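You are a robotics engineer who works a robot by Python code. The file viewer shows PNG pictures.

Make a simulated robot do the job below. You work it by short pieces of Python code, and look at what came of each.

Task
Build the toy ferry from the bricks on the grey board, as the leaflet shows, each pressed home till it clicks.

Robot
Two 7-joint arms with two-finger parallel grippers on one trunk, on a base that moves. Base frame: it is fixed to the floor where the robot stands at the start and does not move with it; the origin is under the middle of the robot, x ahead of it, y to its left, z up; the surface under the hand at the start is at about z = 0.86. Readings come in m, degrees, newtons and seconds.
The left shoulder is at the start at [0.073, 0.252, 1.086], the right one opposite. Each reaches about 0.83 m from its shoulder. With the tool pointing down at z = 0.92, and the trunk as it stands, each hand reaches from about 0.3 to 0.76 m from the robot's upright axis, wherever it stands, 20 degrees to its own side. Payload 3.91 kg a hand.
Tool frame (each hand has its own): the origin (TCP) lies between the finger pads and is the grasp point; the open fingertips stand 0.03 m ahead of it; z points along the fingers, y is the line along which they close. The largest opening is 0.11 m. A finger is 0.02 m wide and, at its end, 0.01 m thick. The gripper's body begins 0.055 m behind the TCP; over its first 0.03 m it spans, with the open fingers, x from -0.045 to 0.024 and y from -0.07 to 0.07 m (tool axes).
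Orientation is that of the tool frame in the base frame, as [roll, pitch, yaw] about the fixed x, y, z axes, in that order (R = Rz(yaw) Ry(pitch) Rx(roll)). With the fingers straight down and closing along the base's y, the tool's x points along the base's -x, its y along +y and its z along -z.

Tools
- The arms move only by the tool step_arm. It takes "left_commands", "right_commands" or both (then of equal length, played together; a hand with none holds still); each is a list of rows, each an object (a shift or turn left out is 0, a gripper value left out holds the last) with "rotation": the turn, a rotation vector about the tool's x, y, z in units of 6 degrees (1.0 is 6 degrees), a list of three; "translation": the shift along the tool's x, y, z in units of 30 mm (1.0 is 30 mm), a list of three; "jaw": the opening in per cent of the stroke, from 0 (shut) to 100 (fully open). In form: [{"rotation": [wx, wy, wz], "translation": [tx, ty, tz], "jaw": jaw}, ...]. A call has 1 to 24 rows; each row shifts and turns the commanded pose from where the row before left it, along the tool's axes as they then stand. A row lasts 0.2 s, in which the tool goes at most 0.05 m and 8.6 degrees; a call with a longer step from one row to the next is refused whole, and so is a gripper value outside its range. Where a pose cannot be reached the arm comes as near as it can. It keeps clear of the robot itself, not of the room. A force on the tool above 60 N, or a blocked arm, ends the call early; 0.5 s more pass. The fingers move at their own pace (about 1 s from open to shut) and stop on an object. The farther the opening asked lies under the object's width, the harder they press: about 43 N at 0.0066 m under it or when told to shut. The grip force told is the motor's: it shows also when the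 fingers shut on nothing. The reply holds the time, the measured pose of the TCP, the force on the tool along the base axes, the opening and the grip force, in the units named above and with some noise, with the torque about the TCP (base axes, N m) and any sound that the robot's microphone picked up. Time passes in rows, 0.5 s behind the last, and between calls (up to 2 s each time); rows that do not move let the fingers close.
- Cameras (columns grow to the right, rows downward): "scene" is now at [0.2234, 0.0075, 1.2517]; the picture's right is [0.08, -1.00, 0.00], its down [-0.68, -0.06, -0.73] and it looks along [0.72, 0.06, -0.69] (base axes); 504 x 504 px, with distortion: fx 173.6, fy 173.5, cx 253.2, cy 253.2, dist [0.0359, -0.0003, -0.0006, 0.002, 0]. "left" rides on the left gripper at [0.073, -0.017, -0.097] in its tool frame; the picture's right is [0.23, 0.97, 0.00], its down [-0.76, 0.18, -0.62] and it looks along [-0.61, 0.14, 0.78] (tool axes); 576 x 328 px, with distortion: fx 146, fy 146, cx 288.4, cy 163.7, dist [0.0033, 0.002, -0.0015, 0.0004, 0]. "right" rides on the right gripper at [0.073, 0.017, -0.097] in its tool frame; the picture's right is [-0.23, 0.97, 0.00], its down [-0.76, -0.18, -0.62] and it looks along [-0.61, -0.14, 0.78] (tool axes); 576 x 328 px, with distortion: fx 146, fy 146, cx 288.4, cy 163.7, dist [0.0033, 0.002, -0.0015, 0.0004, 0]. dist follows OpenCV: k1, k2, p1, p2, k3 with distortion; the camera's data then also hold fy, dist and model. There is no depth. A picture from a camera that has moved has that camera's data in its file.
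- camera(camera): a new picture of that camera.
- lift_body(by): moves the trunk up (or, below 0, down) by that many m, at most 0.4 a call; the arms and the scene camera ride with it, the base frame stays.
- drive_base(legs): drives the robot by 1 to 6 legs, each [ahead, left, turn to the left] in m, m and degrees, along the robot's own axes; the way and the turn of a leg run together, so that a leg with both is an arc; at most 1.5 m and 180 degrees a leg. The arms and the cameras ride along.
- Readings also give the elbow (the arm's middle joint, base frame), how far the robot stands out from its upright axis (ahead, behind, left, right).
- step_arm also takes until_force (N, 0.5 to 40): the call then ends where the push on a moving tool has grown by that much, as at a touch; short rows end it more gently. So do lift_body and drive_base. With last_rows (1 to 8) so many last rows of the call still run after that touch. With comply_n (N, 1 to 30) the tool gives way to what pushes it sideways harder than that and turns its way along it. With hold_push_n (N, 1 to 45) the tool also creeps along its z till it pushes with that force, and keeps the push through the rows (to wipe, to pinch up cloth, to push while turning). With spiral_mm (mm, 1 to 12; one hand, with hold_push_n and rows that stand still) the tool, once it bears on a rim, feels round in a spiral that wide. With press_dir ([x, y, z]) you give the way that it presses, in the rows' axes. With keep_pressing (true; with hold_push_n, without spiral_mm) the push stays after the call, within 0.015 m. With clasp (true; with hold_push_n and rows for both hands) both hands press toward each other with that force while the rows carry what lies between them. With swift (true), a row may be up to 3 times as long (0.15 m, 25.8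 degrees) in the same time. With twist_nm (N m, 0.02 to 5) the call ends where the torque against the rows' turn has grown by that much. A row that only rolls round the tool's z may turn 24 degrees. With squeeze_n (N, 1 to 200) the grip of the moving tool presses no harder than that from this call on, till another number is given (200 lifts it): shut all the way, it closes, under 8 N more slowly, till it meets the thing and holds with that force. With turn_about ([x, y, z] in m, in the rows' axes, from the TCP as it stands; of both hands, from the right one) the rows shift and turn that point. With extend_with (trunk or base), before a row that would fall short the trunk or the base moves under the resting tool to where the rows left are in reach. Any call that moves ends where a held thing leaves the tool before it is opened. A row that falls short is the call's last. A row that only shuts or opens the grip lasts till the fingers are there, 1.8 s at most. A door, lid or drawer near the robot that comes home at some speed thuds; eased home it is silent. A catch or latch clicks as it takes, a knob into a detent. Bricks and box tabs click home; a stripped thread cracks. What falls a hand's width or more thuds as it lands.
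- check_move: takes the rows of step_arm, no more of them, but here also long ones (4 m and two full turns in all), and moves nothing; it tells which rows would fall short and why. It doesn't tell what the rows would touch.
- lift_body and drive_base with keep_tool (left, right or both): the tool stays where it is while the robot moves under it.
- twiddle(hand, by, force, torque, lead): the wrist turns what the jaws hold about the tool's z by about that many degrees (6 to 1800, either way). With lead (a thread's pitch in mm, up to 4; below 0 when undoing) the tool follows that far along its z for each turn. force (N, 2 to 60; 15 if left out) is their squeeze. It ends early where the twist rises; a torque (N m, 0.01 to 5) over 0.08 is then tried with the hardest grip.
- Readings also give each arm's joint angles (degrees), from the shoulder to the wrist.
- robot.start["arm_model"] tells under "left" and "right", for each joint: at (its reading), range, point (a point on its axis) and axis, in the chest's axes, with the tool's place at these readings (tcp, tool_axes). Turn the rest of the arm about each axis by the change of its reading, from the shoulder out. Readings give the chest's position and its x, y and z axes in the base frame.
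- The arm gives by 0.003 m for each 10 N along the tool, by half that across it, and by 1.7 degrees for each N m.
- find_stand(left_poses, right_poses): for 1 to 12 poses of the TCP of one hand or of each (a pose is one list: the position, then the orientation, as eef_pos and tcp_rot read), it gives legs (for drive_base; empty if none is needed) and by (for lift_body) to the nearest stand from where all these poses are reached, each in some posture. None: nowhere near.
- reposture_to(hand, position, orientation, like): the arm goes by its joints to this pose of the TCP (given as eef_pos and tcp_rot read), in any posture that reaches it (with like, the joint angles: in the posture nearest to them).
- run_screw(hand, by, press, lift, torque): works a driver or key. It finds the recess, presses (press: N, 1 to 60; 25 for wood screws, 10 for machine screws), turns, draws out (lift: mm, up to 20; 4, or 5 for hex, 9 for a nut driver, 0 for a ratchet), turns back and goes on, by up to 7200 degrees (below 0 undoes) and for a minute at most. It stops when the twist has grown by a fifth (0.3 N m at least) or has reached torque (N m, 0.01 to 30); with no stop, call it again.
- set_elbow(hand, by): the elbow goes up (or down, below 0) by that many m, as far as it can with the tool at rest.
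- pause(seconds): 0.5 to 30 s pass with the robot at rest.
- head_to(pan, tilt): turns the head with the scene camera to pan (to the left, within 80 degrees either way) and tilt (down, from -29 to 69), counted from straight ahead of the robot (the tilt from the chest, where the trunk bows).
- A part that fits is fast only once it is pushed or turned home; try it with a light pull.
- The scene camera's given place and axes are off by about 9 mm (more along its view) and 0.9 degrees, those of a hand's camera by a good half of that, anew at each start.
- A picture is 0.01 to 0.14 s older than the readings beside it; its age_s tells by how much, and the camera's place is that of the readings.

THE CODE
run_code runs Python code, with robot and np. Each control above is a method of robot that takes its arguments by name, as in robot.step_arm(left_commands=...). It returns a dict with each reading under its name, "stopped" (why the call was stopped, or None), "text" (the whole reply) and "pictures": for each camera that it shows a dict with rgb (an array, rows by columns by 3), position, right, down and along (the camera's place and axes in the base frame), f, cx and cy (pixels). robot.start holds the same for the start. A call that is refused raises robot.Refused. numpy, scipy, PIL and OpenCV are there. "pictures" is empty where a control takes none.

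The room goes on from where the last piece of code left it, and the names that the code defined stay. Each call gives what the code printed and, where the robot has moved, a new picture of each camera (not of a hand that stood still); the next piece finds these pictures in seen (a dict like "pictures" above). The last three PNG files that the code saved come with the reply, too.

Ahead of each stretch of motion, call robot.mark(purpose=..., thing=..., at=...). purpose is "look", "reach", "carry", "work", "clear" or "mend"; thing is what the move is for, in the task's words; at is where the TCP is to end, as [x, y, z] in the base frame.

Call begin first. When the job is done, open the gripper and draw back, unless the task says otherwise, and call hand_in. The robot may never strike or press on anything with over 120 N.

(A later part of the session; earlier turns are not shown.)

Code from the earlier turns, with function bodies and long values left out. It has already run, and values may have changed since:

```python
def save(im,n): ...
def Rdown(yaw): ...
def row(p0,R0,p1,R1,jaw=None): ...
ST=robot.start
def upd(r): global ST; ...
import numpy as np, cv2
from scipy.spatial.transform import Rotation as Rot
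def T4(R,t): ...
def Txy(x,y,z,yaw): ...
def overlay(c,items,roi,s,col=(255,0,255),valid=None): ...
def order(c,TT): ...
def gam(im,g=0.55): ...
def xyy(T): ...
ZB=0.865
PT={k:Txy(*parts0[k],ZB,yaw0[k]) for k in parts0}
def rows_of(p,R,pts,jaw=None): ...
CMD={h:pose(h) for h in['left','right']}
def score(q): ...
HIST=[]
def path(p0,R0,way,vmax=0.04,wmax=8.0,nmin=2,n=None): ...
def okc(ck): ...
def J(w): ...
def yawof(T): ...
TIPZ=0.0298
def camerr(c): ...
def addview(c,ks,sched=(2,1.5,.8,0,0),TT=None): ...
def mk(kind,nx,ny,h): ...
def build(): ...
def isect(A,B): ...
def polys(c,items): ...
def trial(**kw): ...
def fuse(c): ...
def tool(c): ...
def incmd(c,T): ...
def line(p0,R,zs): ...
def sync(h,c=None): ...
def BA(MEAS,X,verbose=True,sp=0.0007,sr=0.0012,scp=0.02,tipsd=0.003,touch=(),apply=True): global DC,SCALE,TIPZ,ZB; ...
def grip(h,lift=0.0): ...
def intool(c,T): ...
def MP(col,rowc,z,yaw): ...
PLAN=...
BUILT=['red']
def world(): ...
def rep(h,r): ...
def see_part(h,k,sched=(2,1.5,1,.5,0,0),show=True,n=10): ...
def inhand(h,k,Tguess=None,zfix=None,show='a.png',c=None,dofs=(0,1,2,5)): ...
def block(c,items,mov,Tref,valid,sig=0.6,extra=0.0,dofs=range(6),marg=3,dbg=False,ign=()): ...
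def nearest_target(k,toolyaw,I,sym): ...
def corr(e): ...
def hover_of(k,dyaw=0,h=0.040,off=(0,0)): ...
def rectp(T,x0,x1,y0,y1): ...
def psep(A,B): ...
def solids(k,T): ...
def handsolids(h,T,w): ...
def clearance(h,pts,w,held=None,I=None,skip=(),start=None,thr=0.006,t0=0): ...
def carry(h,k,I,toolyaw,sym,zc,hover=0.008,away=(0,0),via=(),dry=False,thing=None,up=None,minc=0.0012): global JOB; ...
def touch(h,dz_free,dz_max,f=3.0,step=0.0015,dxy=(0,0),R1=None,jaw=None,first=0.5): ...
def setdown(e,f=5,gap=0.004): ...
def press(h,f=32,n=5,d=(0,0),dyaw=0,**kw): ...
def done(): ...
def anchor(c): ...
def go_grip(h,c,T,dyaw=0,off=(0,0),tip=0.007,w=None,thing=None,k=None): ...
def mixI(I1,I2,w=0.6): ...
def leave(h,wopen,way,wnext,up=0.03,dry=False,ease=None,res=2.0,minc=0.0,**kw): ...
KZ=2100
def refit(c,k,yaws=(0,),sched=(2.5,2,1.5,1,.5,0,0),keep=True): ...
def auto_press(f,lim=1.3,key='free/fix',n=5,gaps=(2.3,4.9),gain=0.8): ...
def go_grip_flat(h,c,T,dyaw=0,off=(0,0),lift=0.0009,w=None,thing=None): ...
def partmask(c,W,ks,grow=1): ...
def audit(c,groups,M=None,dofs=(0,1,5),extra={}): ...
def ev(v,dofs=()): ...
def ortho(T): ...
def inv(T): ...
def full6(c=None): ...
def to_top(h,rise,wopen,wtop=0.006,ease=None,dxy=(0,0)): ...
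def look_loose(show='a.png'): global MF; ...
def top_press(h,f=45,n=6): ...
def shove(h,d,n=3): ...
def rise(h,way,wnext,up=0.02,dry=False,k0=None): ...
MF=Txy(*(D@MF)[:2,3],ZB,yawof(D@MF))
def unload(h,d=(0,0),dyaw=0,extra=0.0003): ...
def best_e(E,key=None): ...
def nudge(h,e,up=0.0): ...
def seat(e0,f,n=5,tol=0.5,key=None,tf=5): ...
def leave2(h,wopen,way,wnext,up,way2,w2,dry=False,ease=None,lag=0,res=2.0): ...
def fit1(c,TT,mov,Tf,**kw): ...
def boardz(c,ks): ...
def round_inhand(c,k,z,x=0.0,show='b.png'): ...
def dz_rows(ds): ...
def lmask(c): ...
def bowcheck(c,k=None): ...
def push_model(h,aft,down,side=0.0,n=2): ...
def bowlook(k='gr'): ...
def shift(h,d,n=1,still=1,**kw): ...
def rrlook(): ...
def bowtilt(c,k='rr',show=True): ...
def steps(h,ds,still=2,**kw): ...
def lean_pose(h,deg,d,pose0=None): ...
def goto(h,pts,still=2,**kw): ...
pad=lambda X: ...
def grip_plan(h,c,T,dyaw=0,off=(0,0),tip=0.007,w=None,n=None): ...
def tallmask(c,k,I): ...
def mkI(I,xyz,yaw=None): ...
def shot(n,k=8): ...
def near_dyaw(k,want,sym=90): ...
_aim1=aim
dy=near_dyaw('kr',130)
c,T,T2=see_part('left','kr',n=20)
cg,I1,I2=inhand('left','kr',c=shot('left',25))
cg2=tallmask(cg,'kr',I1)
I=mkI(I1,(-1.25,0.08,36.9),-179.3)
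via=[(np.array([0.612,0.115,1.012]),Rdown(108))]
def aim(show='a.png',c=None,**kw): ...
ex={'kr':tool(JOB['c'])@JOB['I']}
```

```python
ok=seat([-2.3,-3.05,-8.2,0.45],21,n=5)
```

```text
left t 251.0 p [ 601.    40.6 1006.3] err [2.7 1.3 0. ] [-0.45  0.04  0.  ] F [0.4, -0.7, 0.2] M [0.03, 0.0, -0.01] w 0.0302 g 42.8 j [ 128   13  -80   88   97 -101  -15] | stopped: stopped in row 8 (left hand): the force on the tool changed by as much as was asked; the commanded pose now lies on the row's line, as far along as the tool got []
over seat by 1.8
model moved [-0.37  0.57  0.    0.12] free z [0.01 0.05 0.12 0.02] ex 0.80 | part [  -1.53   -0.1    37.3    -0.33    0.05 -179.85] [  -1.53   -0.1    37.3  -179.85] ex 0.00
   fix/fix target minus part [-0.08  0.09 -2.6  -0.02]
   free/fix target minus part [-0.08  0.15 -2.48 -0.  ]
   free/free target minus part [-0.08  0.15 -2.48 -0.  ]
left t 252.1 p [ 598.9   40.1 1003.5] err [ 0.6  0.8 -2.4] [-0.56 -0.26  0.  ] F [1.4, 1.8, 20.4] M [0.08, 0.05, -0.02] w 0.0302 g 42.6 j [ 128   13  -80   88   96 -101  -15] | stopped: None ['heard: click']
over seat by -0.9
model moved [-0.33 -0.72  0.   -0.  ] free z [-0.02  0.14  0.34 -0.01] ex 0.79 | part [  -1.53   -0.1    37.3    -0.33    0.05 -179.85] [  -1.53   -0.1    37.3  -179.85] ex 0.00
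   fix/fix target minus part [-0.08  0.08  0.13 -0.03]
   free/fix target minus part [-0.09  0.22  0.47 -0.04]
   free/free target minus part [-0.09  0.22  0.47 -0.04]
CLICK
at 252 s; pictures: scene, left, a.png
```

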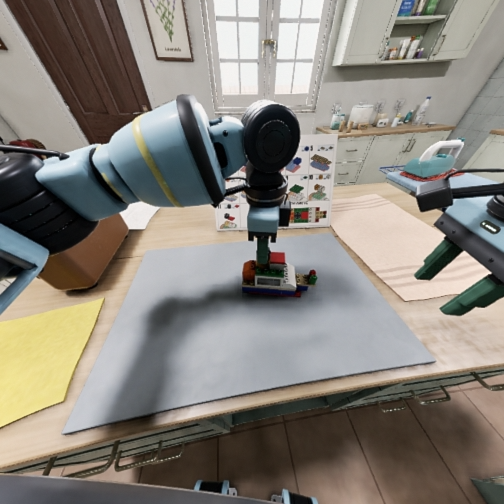

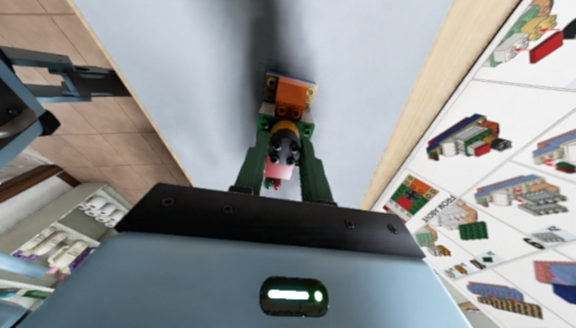

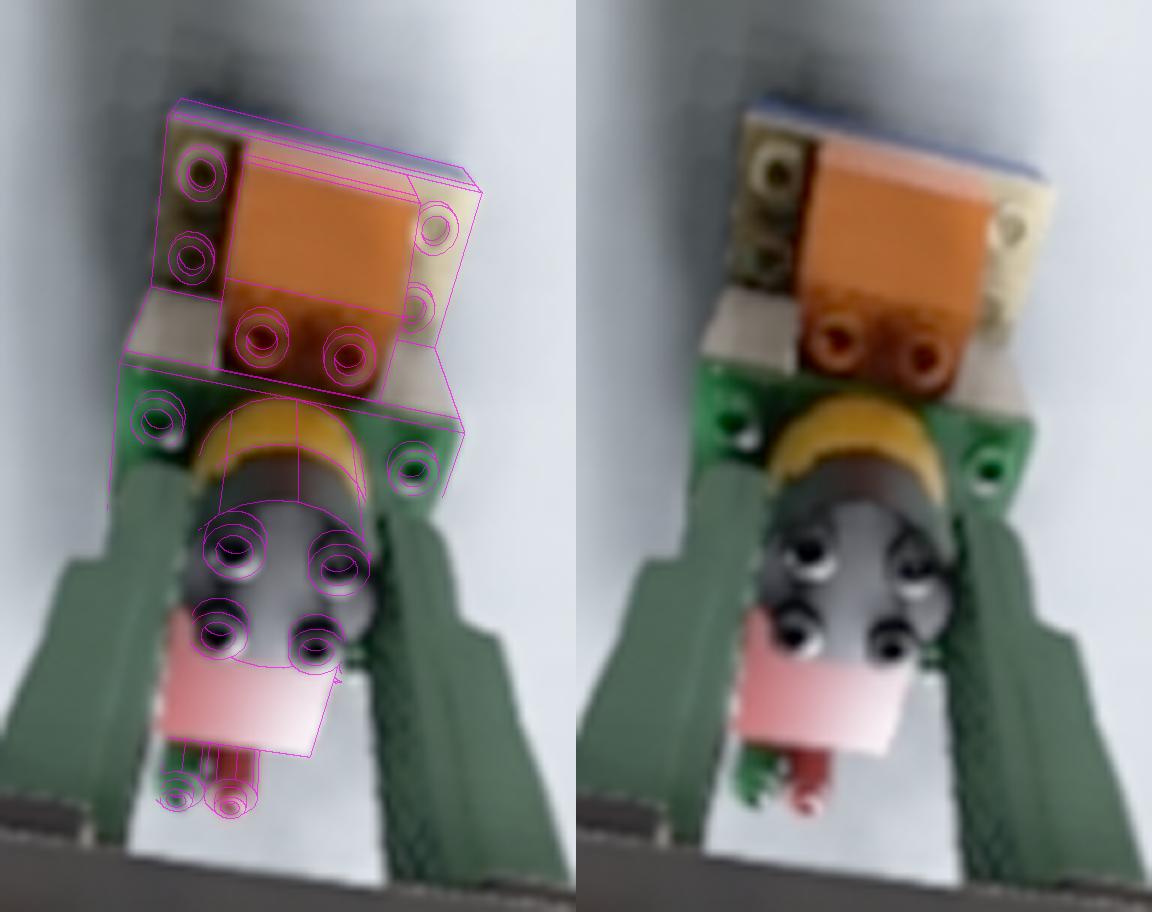

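```python
done(); h='left'; p,R=CMD[h]; F=ST['left_ft_force'][2]; res=7.0; ease=(F-res)/KZ; p0=p-[0,0,res/KZ]
q=(MF@np.array([0.0005,0,0.1024+TIPZ+0.005,1]))[:3]; Rq=Rdown(yawof(T4(R,p)))
pts=path(p0,R,[(p+[0,-0.008,0.004],Rq,0.015),(q,Rq,0.02)])
print(len(pts),clearance(h,pts,0.044,start=(p0,R),thr=0.008),clearance(h,[pts[-1]],0.008,start=pts[-1],thr=0.008))
rows=[{'translation':[0,0,-ease/0.03*f]} for f in(0.7,0.3)]+[{'jaw':J(0.044)}]+rows_of(p0,R,pts)+[{'translation':[0,0,0]},{'jaw':J(0.008)}]
ck=robot.check_move(left_commands=rows); assert okc(ck),ck['text']
robot.mark(purpose='mend',thing='red 2x2 tile',at=q.tolist())
r=upd(robot.step_arm(left_commands=rows)); CMD[h]=pts[-1]; HIST.append((h,r['text'])); rep(h,r)
def modellook(h,n=20,roi=None,s=7,show='a.png',dofs=(0,1,2,5)):
    c=shot(h,n); W=world(); D,b=fit1(c,W,BUILT,MF,sched=(2,1.5,1,.5,0)); M=D@MF; W.update({k:M@PLAN[k] for k in BUILT})
    D,b=fit1(c,W,BUILT,M,dofs=dofs,sched=(.5,0,0,0)); M=D@M; W.update({k:M@PLAN[k] for k in BUILT})
    print('model',np.round(xyy(M),2),'ex %.2f'%b['ex'],'tool in model',np.round((inv(M)@tool(c))[:3,3]*1e3,1))
    if show:
        x0,y0,x1,y1=b['roi']; roi=roi or (max(x0-10,0),max(y0-10,0),min(x1+10,576),min(y1+10,230)); s=int(min(9,800/(roi[2]-roi[0]),1000/(roi[3]-roi[1])))
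        c2=dict(c); c2['rgb']=gam(c['rgb'],0.6); save(np.hstack([overlay(c2,order(c,W),roi,s,valid=c['valid']),overlay(c2,[],roi,s)]),show)
    return c,M
c,M=modellook('left')
```

```text
4 {('tip', 'yr'): (np.float64(4.7), 0), ('tip', 'w22'): (np.float64(5.7), 0), ('tip', 'rt'): (np.float64(4.3), 0), ('tip', 'kr'): (np.float64(4.3), 0), ('finger', 'kr'): (np.float64(7.5), 0)} {('tip', 'w22'): (np.float64(6.9), 0), ('tip', 'rt'): (np.float64(4.5), 0), ('tip', 'kr'): (np.float64(7.4), 0)}
left t 254.8 p [ 601.8    5.7 1006.9] err [ 2.4 -0.  -0.1] [-0.3   0.11  0.  ] F [0.5, 0.0, -0.6] M [0.01, 0.01, 0.01] w 0.0084 g 0.0 j [ 128    7  -80   82   96 -101  -15] | stopped: None []
model [600.18   6.09 868.42 -91.  ] ex 0.76 tool in model [ -0.2   1.9 137.9]
at 255 s; pictures: scene, left, a.png
```

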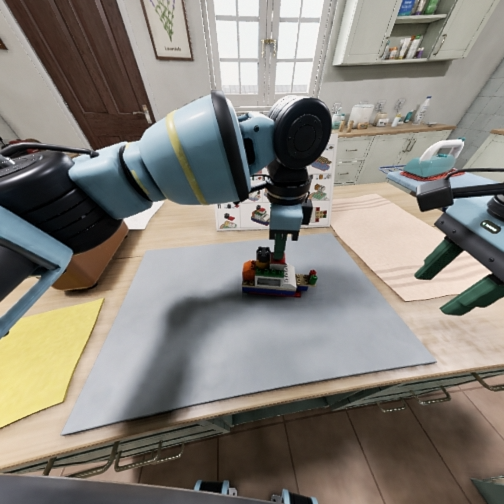

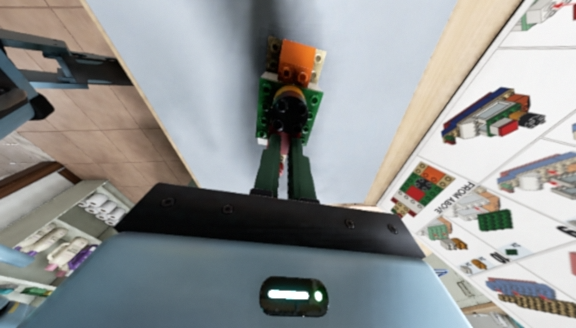

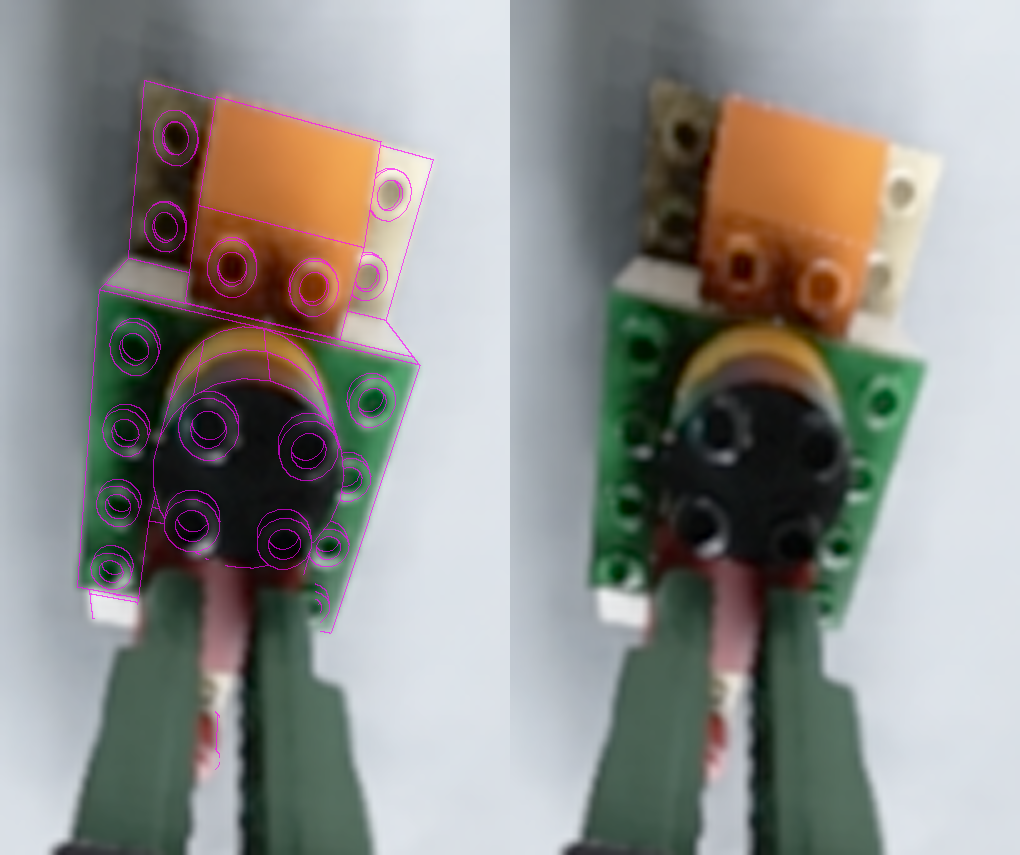

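```python
h='left'; p,R=CMD[h]; q=p+[-0.0018,0,-0.004]
robot.mark(purpose='mend',thing='red 2x2 tile',at=(q-[0,0,0.002]).tolist())
rows=[row(p,R,q,R)]+[{'translation':[0,0,0]}]*6
r=upd(robot.step_arm(left_commands=rows,hold_push_n=34)); CMD[h]=(q,R); HIST.append((h,r['text'])); rep(h,r)
c,M=modellook('left')
```

```text
left t 256.4 p [ 599.8    7.2 1001.5] err [ 2.2  1.5 -1.5] [-0.52 -0.69  0.1 ] F [4.0, 0.7, 33.6] M [0.11, -0.05, -0.07] w 0.0084 g 0.0 j [ 128    7  -80   84   95 -101  -14] | stopped: None []
model [600.14   6.92 868.97 -91.03] ex 0.75 tool in model [  0.1   0.2 132.9]
at 256 s; pictures: scene, left, a.png
```

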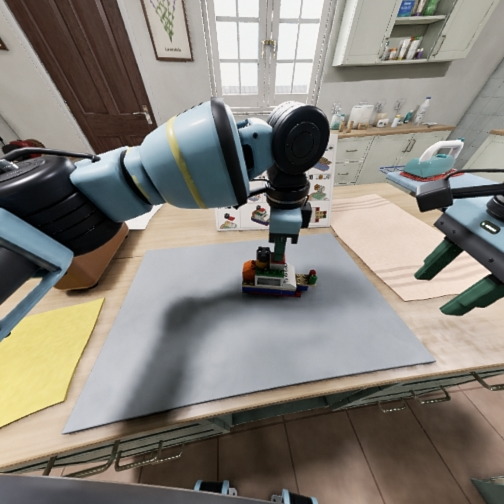

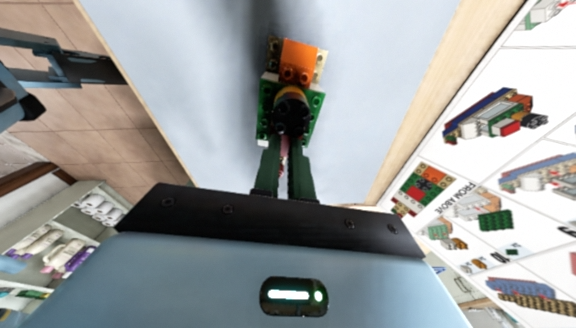

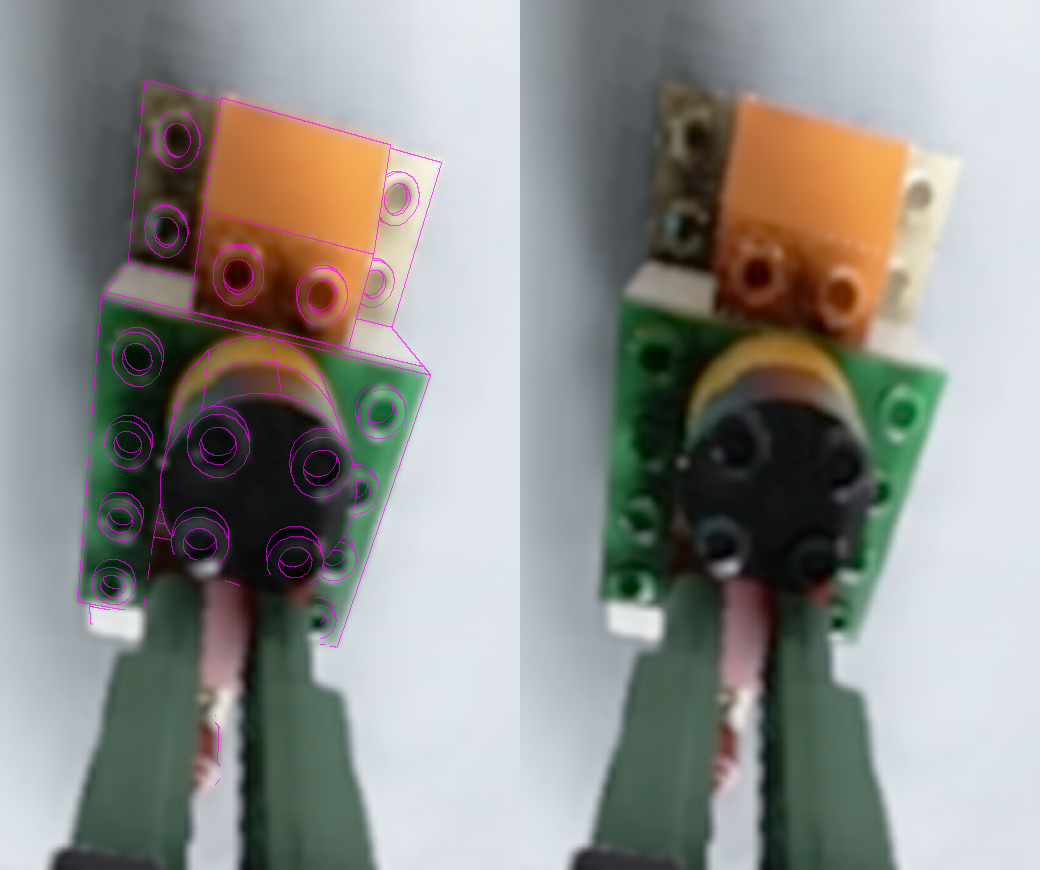

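```python
rc=robot.camera(camera='left'); print(rc['text'][:600])
print([ (i,h,[l for l in t.split('\n') if 'heard' in l][0]) for i,(h,t) in enumerate(HIST) if 'heard' in t])
print(len(HIST))
```

```text
taken
[(9, 'left', 'heard: click'), (14, 'right', 'heard: click'), (19, 'left', 'heard: click'), (24, 'left', 'heard: click'), (28, 'left', 'heard: click'), (37, 'left', 'heard: click'), (44, 'left', 'heard: click'), (49, 'right', 'heard: click'), (56, 'right', 'heard: click'), (61, 'right', 'heard: click'), (67, 'left', 'heard: click'), (71, 'right', 'heard: click, click'), (77, 'right', 'heard: pop'), (84, 'right', 'heard: click, click'), (90, 'left', 'heard: click'), (94, 'right', 'heard: click'), (99, 'right', 'heard: click'), (104, 'right', 'heard: click'), (109, 'right', 'heard: click'), (114, 'right', 'heard: click'), (115, 'both', 'heard: pop'), (119, 'left', 'heard: click')]
122
at 256 s; pictures: none, as the robot has not moved
```

```python
r=upd(robot.pause(seconds=0.5)); HIST.append(('left',r['text'])); rep('left',r); print(r['left_mean force'])
print(HIST[115][1][:1500])
```

```text
left t 256.9 p [ 599.8    7.2 1001.5] err [ 2.2  1.5 -1.5] [-0.52 -0.69  0.1 ] F [4.1, 0.0, 32.8] M [0.09, -0.06, -0.07] w 0.0084 g 0.1 j [ 128    7  -80   84   95 -101  -14] | stopped: None []
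[3.79, 0.79, 32.57]
clock: 245.1
left_eef_pos: [0.6241, 0.1694, 0.9394]
left_tcp_rot: [179.7, 0.0, 130.1]
left_ft_force: [-0.2, 0.4, 0.3]
left_moment: [-0.05, -0.01, -0.01]
left_grip_width: 0.0497
left_grasp_force: 0.0
left_joint angles: [119.6, 32.0, -80.7, 97.8, 89.9, -98.7, 15.9]
left_elbow: [0.4718, 0.4336, 1.0846]
right_eef_pos: [0.5023, -0.2185, 1.0395]
right_tcp_rot: [-179.6, 0.2, 89.1]
right_ft_force: [0.4, 1.1, 0.4]
right_moment: [-0.01, 0.02, -0.01]
right_grip_width: 0.0497
right_grasp_force: 0.1
right_joint angles: [133.1, 56.6, -76.6, 122.7, -70.6, 106.1, -19.4]
right_elbow: [0.3759, -0.4837, 1.1352]
left joints allow a turn about the tool's z of: [180.0, -150.0]
right joints allow a turn about the tool's z of: [200.0, -150.0]
trunk travel left (down, up): [-0.35, 0.164]
robot x, y, heading: [0.0984, 0.0282, -0.2]
stands out: [0.583, 0.306, 0.473, 0.582]
chest position: [0.1557, 0.0301, 1.0951]
chest axes: [[0.8587, 0.0, -0.5124], [-0.0001, 1.0, -0.0001], [0.5124, 0.0001, 0.8587]]
head pan, tilt: [4.7, 43.4]
heard: pop
at 257 s; pictures: scene
```

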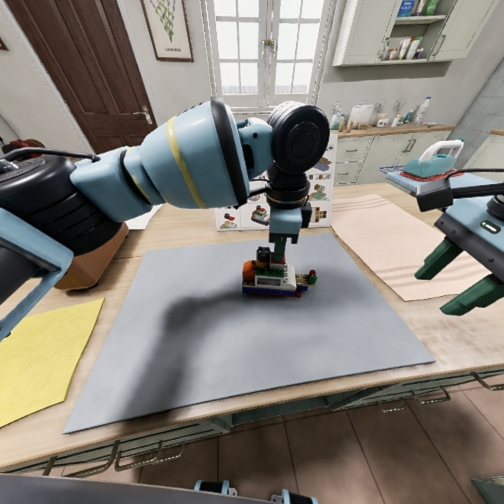

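```python
h='left'; R=CMD[h][1]; p=tool(c)[:3,3].copy(); p[:2]=CMD[h][0][:2]; deep=32.6/KZ; p0=p-[0,0,deep]
MF=Txy(M[0,3],M[1,3],ZB,yawof(M)); off=np.r_[(CMD[h][0]-tool(c)[:3,3])[:2],0]
mp=lambda x,y,z:(MF@np.array([x/1e3,y/1e3,z/1e3+TIPZ,1]))[:3]+off
Rq=Rdown(yawof(MF)+180)
way=[(p+[0,0,0.010],R,0.015),(mp(48,0,110),Rq,0.03),(mp(59,0,68),Rq,0.025)]
pts=path(p0,R,way); k0=next(i for i,(q,_) in enumerate(pts) if q[2]-p[2]>0.003)+1
print(len(pts),clearance(h,pts,0.008,start=(p0,R),thr=0.01,t0=k0))
print('at the press',clearance(h,[(mp(59,0,37),Rq)],0.008,start=pts[-1],thr=0.012))
rows=rows_of(p0,R,pts); ck=robot.check_move(left_commands=rows+rows_of(*pts[-1],[(mp(59,0,25),Rq)])); print(ck['text']); assert okc(ck)
for q,_ in pts: print(np.round((inv(MF)@np.r_[q-off,1])[:3]*1e3-[0,0,29.5],1))
```

```text
7 {('tip', 'w22'): (np.float64(6.3), 2), ('tip', 'rt'): (np.float64(3.9), 2)}
at the press {('tip', 'ws'): (np.float64(2.3), 0), ('tip', 'gr'): (np.float64(10.0), 0), ('tip', 'rr'): (np.float64(10.0), 0), ('tip', 'tB'): (np.float64(4.5), 0), ('tip', 't23'): (np.float64(0.5), 0), ('tip', 'bB'): (np.float64(6.9), 0), ('tip', 'b22'): (np.float64(6.9), 0), ('finger', 'ws'): (np.float64(11.3), 0), ('finger', 'gr'): (np.float64(11.3), 0), ('finger', 'rr'): (np.float64(11.3), 0)}
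every row is in reach
[ 0.1  0.2 93.8]
[  1.9   0.2 105.4]
[ 14.8   0.1 110.9]
[ 36.5   0.  108.6]
[50.4  0.  96.7]
[56.6  0.  77.2]
[59.  0. 68.]
at 257 s; pictures: scene
```

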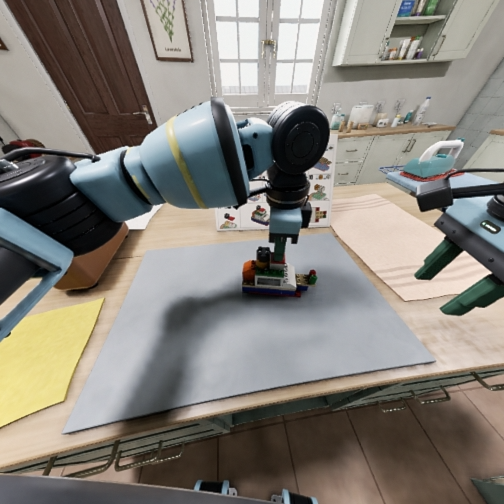

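```python
way=[(p+[0,0,0.018],R,0.014),(mp(48,0,114),Rq,0.03),(mp(59,0,70),Rq,0.027)]
pts=path(p0,R,way)
for q,_ in pts: print(np.round((inv(MF)@np.r_[q-off,1])[:3]*1e3-[0,0,29.5],1))
rows=rows_of(p0,R,pts); ck=robot.check_move(left_commands=rows); assert okc(ck)
robot.mark(purpose='mend',thing='bow (blue 2x2 brick and tan 2x3 plate)',at=mp(59,0,36).tolist())
r=upd(robot.step_arm(left_commands=rows)); CMD[h]=pts[-1]; HIST.append((h,r['text'])); rep(h,r)
c,M=modellook('left',n=25,dofs=range(6))
Wb=bowtilt(c,k=None,show=False)
c3=dict(c); c3['rgb']=gam(c['rgb'],0.6); roi=(250,105,325,190)
save(np.hstack([overlay(c3,order(c,Wb),roi,10),overlay(c3,[],roi,10)]),'b.png')
```

```text
[ 0.1  0.2 94.1]
[  0.1   0.2 107.4]
[  6.7   0.1 116.7]
[ 28.6   0.1 116.3]
[ 48.    0.  104.1]
[56.2 -0.  81.2]
[59.  0. 70.]
left t 258.7 p [598.  -52.9 969.3] err [ 1.6  0.3 -0.3] [-0.09  0.5  -0.37] F [0.1, -0.2, 0.7] M [-0.03, -0.03, 0.0] w 0.0084 g 0.1 j [126  -3 -83  74  93 -98 -14] | stopped: None []
model [600.06   6.68 869.   -91.07] ex 0.76 tool in model [60.1 -1.1 99.6]
bow tilt [(np.float64(0.88), np.float64(-0.19)), (np.float64(0.88), np.float64(-0.2)), (np.float64(0.88), np.float64(-0.2))]
at 259 s; pictures: scene, left, a.png, b.png
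```

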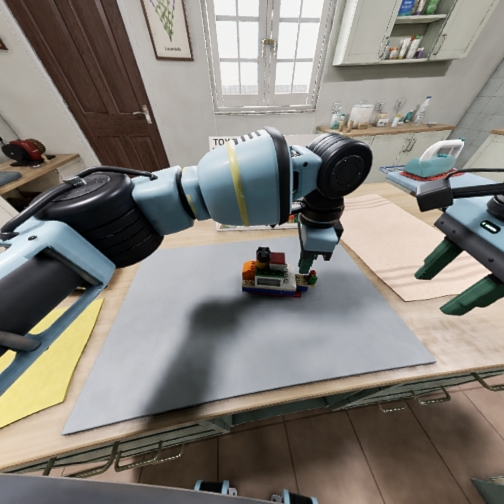

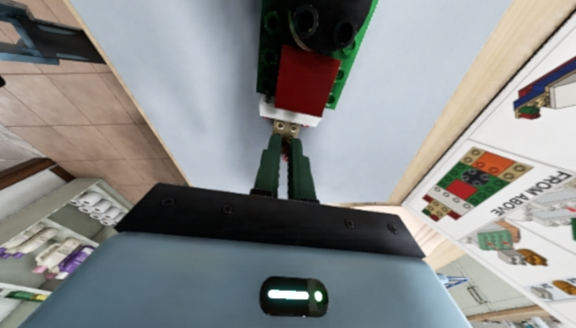

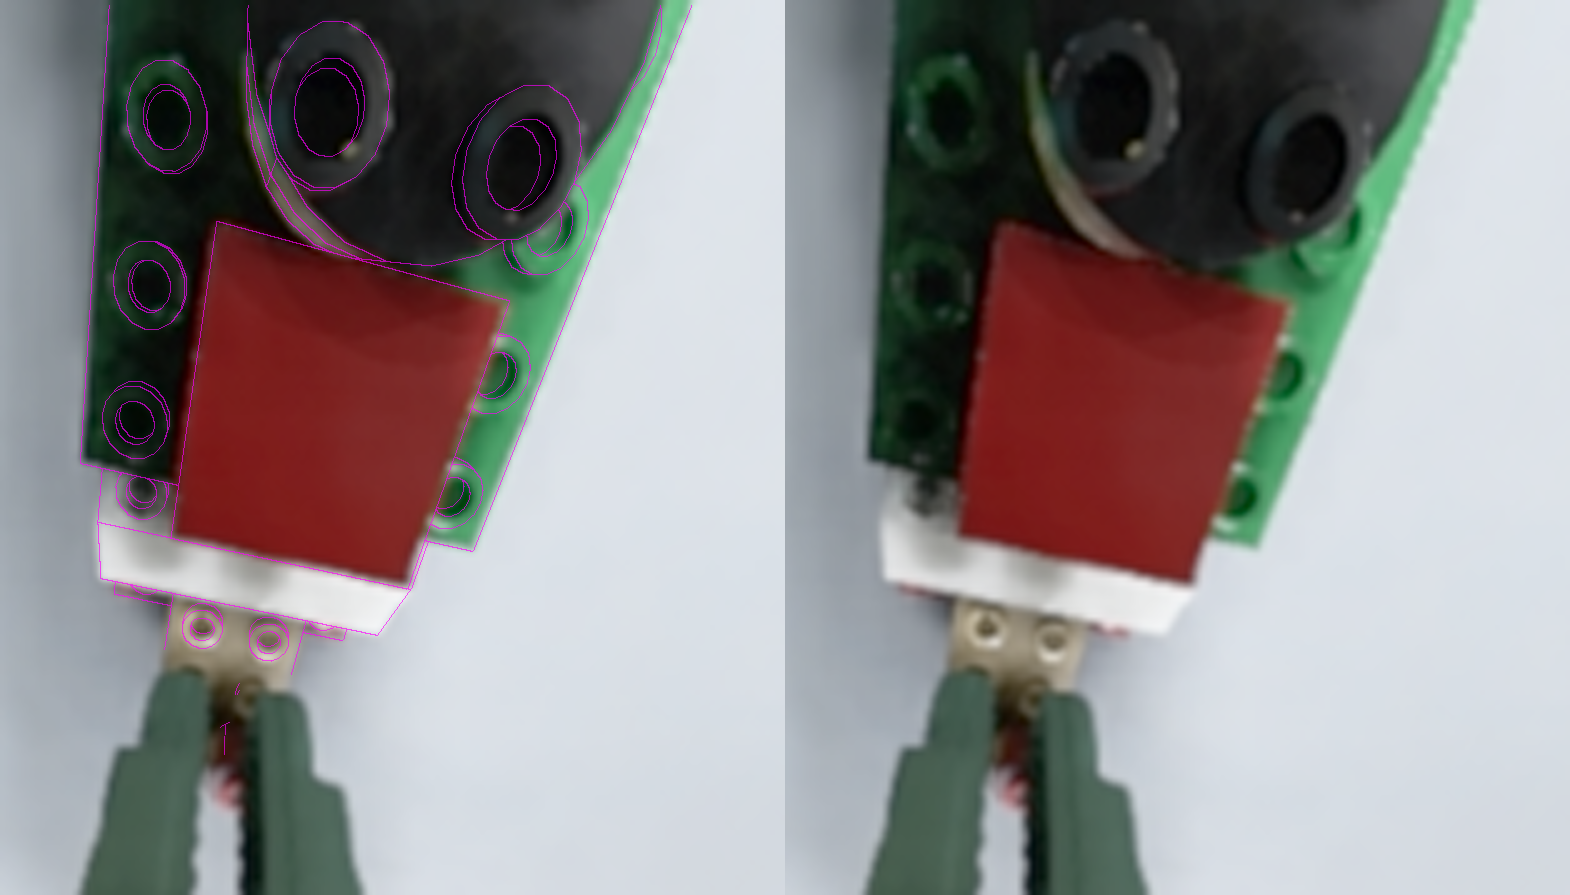

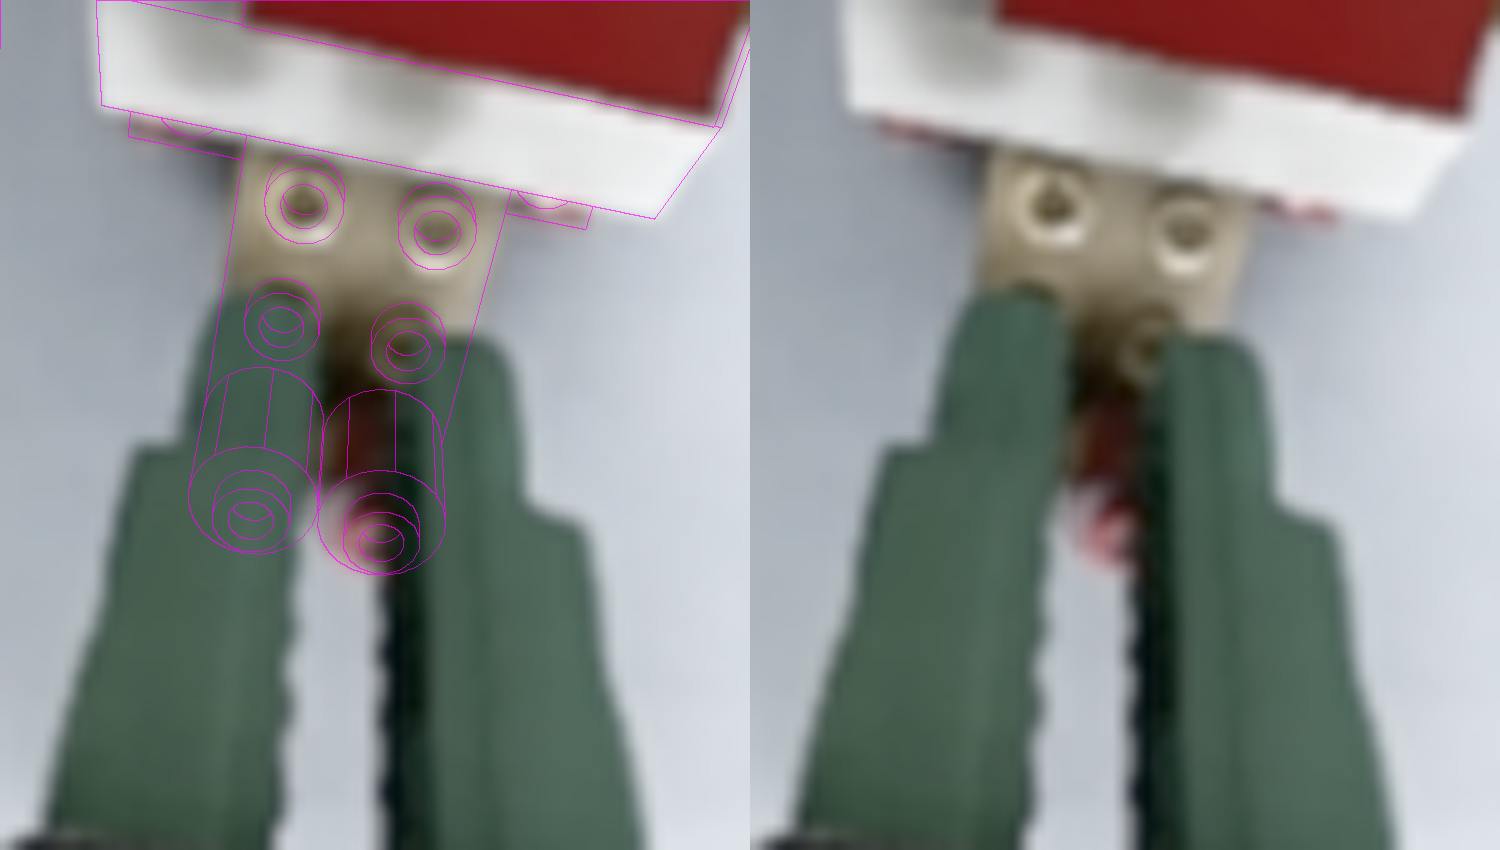

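```python
h='left'; p,R=CMD[h]; tm=(inv(M)@tool(c))[:3,3]*1e3; tip=p+R@[0,0,TIPZ]
Q=Rot.from_rotvec(MF[:3,1]*np.radians(-2.0)).as_matrix(); Rq=Q@R
def tp(z): return tip+MF[:3,:3]@np.array([59.3-tm[0],-tm[1],z-(tm[2]-29.5)])/1e3-Rq@[0,0,TIPZ]
pts=[(tp(54),Rq),(tp(43),Rq),(tp(40.5),Rq)]
r=goto('left',pts,still=1)
c,M=modellook('left',n=12,show=None); Tm=inv(M)@tool(c); print('tip in model',np.round((Tm@[0,0,TIPZ,1])[:3]*1e3,1),'lean',np.round(np.degrees(Tm[:2,2]),2))
```

```text
left t 259.7 p [599.8 -51.4 939. ] err [ 2.3 -0.1 -0.9] [-0.2   0.2   0.22] F [0.3, -0.3, 0.0] M [0.02, 0.0, -0.01] w 0.0084 g 0.0 j [122  -1 -84  77  90 -94 -13] | stopped: None []
   mean None other hand F [-0.1, 0.5, -0.3]
model [600.72   7.14 870.03 -91.25] ex 0.82 tool in model [57.6  0.7 69.7]
tip in model [58.7  0.6 40.2] lean [ 2.16 -0.16]
at 260 s; pictures: scene, left
```

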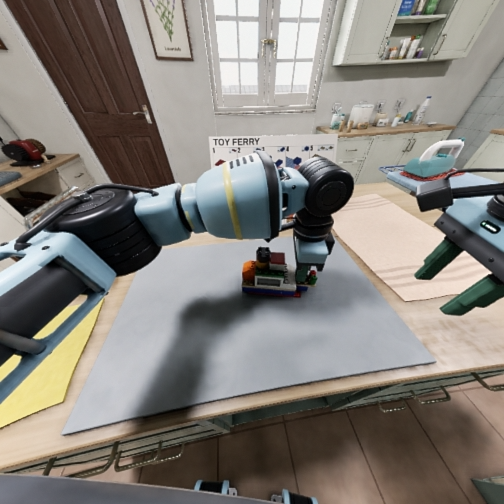

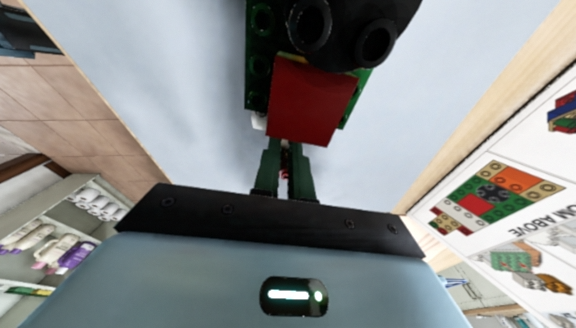

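```python
h='left'; p,R=CMD[h]; q=p+[-0.0003,0,-0.0025]
rows=[row(p,R,q,R)]+[{'translation':[0,0,0]}]*6
r=upd(robot.step_arm(left_commands=rows,hold_push_n=18)); CMD[h]=(q,R); HIST.append((h,r['text'])); rep(h,r); print(r['left_mean force'])
c,M=modellook('left',n=12,show=None); Tm=inv(M)@tool(c); print('tip in model',np.round((Tm@[0,0,TIPZ,1])[:3]*1e3,1))
```

```text
left t 261.2 p [599.3 -50.  937. ] err [ 2.1  1.3 -0.4] [-0.2  -0.1   0.33] F [-0.3, 0.3, 18.2] M [0.15, 0.04, -0.03] w 0.0083 g 0.1 j [122  -1 -84  77  90 -94 -13] | stopped: None ['heard: click']
[0.34, 1.4, 18.49]
model [599.3    7.37 870.07 -91.25] ex 0.82 tool in model [57.4  0.8 66.6]
tip in model [58.5  0.8 37.1]
at 261 s; pictures: scene
```

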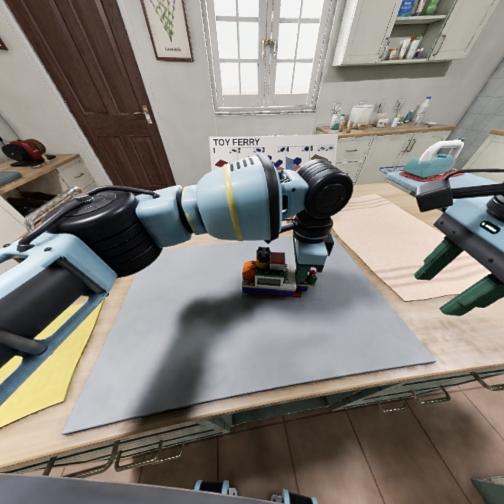

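```python
h='left'; R=CMD[h][1]; p=np.r_[CMD[h][0][:2],tool(c)[2,3]]; deep=18.3/KZ; p0=p+R[:,2]*deep
rest=(np.array([0.49,0.20,1.04]),Rdown(89))
way=[(p-R[:,2]*0.008,R,0.009),(p+[0,0,0.045],R,0.025),(np.array([0.515,-0.04,1.01]),Rdown(89),0.035),rest]
pts=path(p0,R,way); k0=next(i for i,(q,_) in enumerate(pts) if q[2]-p[2]>0.003)+1
ko=next(i for i,(q,_) in enumerate(pts) if q[0]<0.53 and q[2]>1.0)+1; ws=[0.0084]*ko+[0.08]*(len(pts)-ko)
print(len(pts),clearance(h,pts,ws,start=(p0,R),thr=0.012,t0=k0))
for (q,_),w in zip(pts,ws): print(np.round((inv(MF)@np.r_[q,1])[:3]*1e3-[0,0,29.5],1),w)
rows=rows_of(p0,R,pts,[J(w) for w in ws])
for q in rows[:ko]: q.pop('jaw')
ck=robot.check_move(left_commands=rows); print(ck['text'])
```

```text
13 {('tip', 'tB'): (np.float64(11.7), 2), ('tip', 't23'): (np.float64(11.7), 2), ('tip', 'ws'): (np.float64(0.3), 2), ('tip', 'gr'): (np.float64(12.0), 2), ('tip', 'rr'): (np.float64(12.0), 2)}
[58.4 -1.9 33.4] 0.0084
[58.2 -1.9 43.6] 0.0084
[58.2 -1.9 62.1] 0.0084
[ 57.  -12.5  82.5] 0.0084
[ 53.6 -40.8  95.5] 0.0084
[ 47.  -71.3 106.3] 0.0084
[ 22.  -87.3 113.7] 0.08
[-16.9 -92.3 118.7] 0.08
[-56.  -97.1 123.6] 0.08
[ -95.2 -101.9  128.5] 0.08
[-134.3 -106.6  133.4] 0.08
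[-173.5 -111.4  138.3] 0.08
[-191.1 -113.6  140.5] 0.08
every row is in reach
at 261 s; pictures: scene
```

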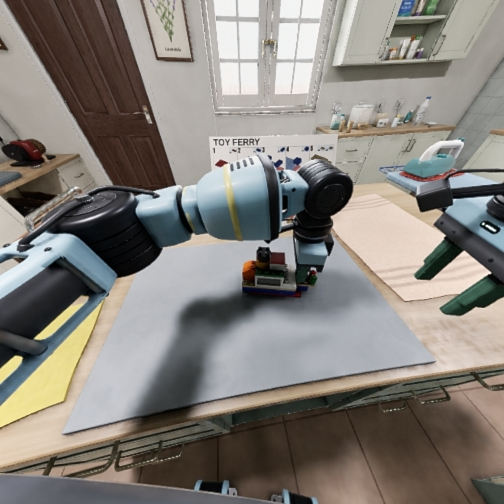

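```python
way=[(p-R[:,2]*0.008,R,0.008),(p+[0,0,0.048],R,0.025),(np.array([0.52,-0.02,1.02]),Rdown(89),0.035),rest]
pts=path(p0,R,way); k0=next(i for i,(q,_) in enumerate(pts) if q[2]-p[2]>0.015)+1
ko=next(i for i,(q,_) in enumerate(pts) if q[0]<0.53 and q[2]>1.0)+1; ws=[0.0084]*ko+[0.08]*(len(pts)-ko)
cl=clearance(h,pts,ws,start=(p0,R),thr=0.02,t0=k0); print(len(pts),cl); assert all(v[0]>8 for v in cl.values())
rows=rows_of(p0,R,pts,[J(w) for w in ws])
for q in rows[:ko]: q.pop('jaw')
ck=robot.check_move(left_commands=rows); assert okc(ck),ck['text']
robot.mark(purpose='clear',thing='toy ferry',at=rest[0].tolist())
r=upd(robot.step_arm(left_commands=rows)); CMD[h]=pts[-1]; HIST.append((h,r['text'])); rep(h,r)
r=upd(robot.pause(seconds=2)); HIST.append((h,r['text'])); rep(h,r)
cs=shot('scene',40); W=world()
D,b=fit1(cs,W,BUILT,MF,sched=(4,3,2,1.5,1,.5,0)); Ms=D@MF; W.update({q:Ms@PLAN[q] for q in BUILT})
D,b=fit1(cs,W,BUILT,Ms,dofs=range(6),sched=(.5,0,0,0)); Ms=D@Ms; W.update({q:Ms@PLAN[q] for q in BUILT}); print(np.round(xyy(Ms),1),b['ex'],len(BUILT),list(PT))
roi=(236,242,324,304); c3=dict(cs); c3['rgb']=gam(cs['rgb'],0.85)
save(np.vstack([overlay(c3,order(cs,W),roi,12),overlay(c3,[],roi,12)]),'a.png')
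```

```text
13 {('tip', 'ws'): (np.float64(10.6), 3), ('tip', 'gr'): (np.float64(12.4), 3), ('tip', 'rr'): (np.float64(12.4), 3), ('tip', 'w22'): (np.float64(17.4), 5), ('tip', 'rt'): (np.float64(17.4), 5), ('tip', 'kr'): (np.float64(17.7), 7)}
left t 264.3 p [ 491.8  200.4 1039.3] err [ 1.8  0.4 -0.7] [-0.5   0.31  0.3 ] F [0.0, -1.0, 0.4] M [0.0, 0.01, 0.01] w 0.0802 g 0.0 j [ 134   44  -76  123  111 -103   -8] | stopped: None []
left t 266.3 p [ 491.9  200.4 1039.2] err [ 1.9  0.4 -0.8] [-0.4   0.31  0.4 ] F [-0.7, -0.4, -0.5] M [-0.01, 0.02, -0.02] w 0.0802 g 0.1 j [ 134   44  -76  123  111 -103   -8] | stopped: None []
[602.2   5.9 867.9 -91.4] 0.9052166419577267 21 []
at 266 s; pictures: scene, left, a.png
```

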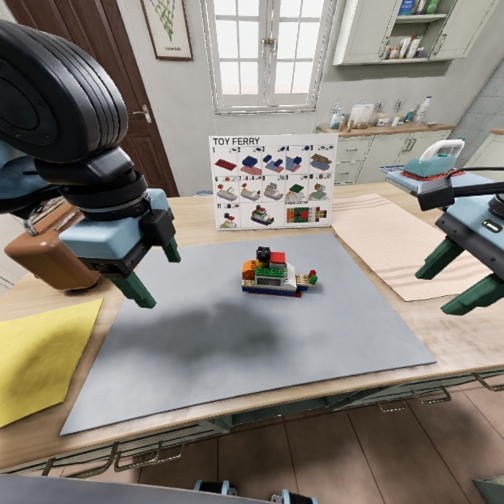

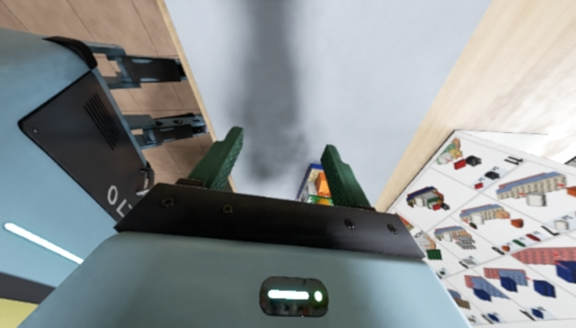

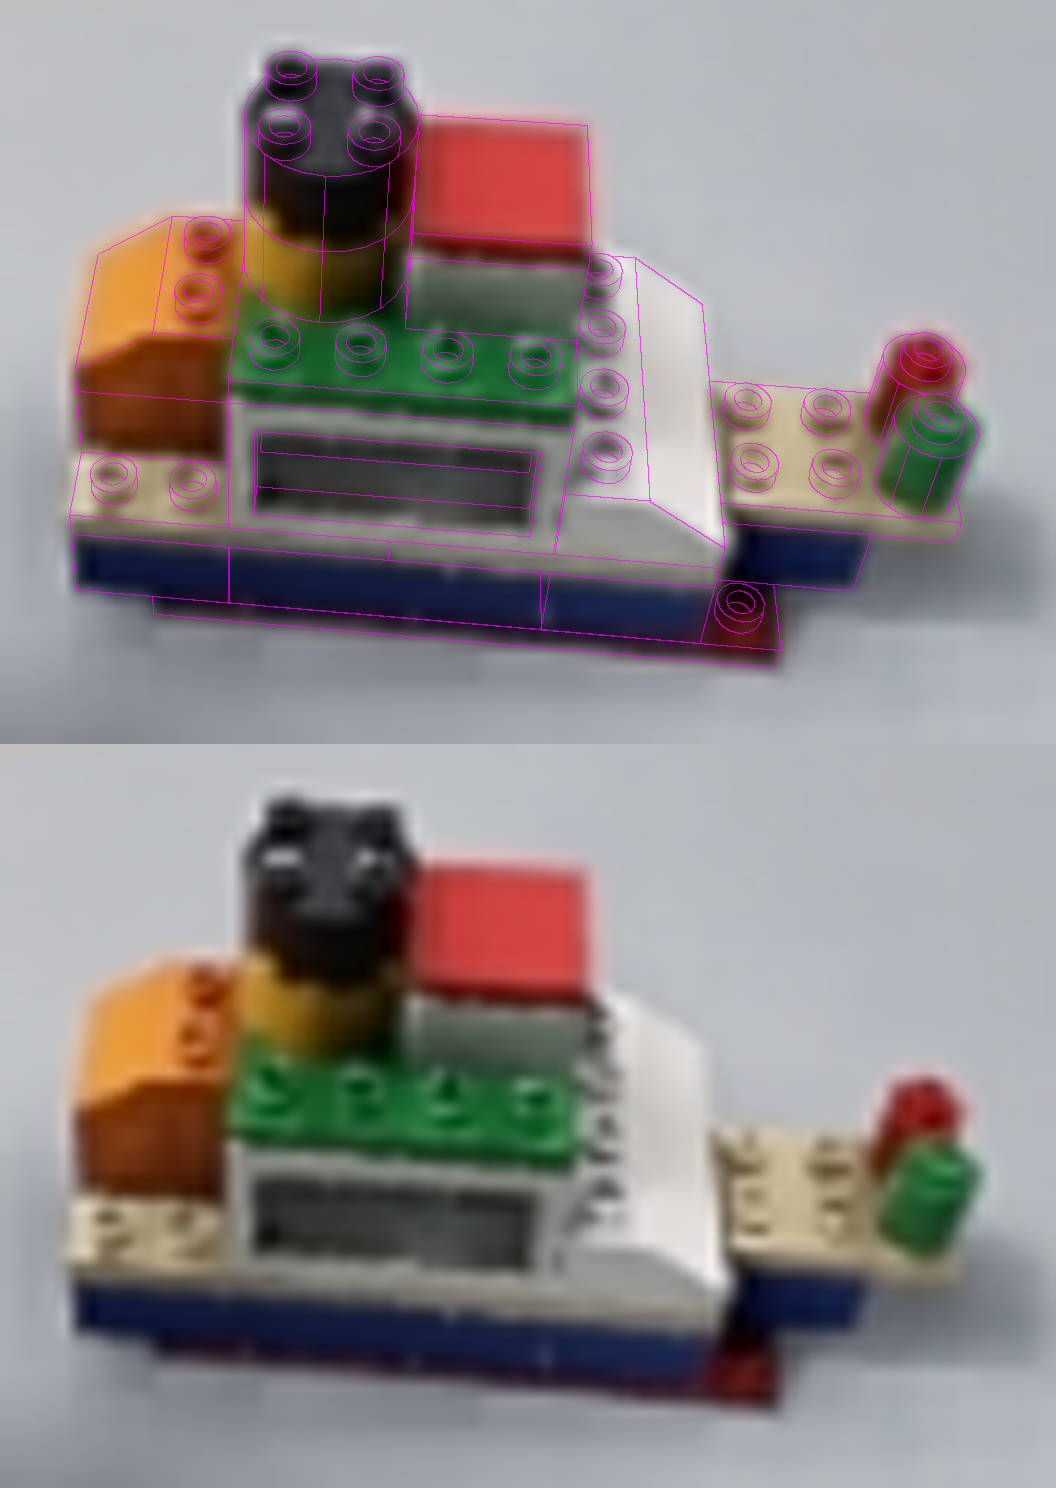

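Request:
hand_in()

```text
Handed in.
```

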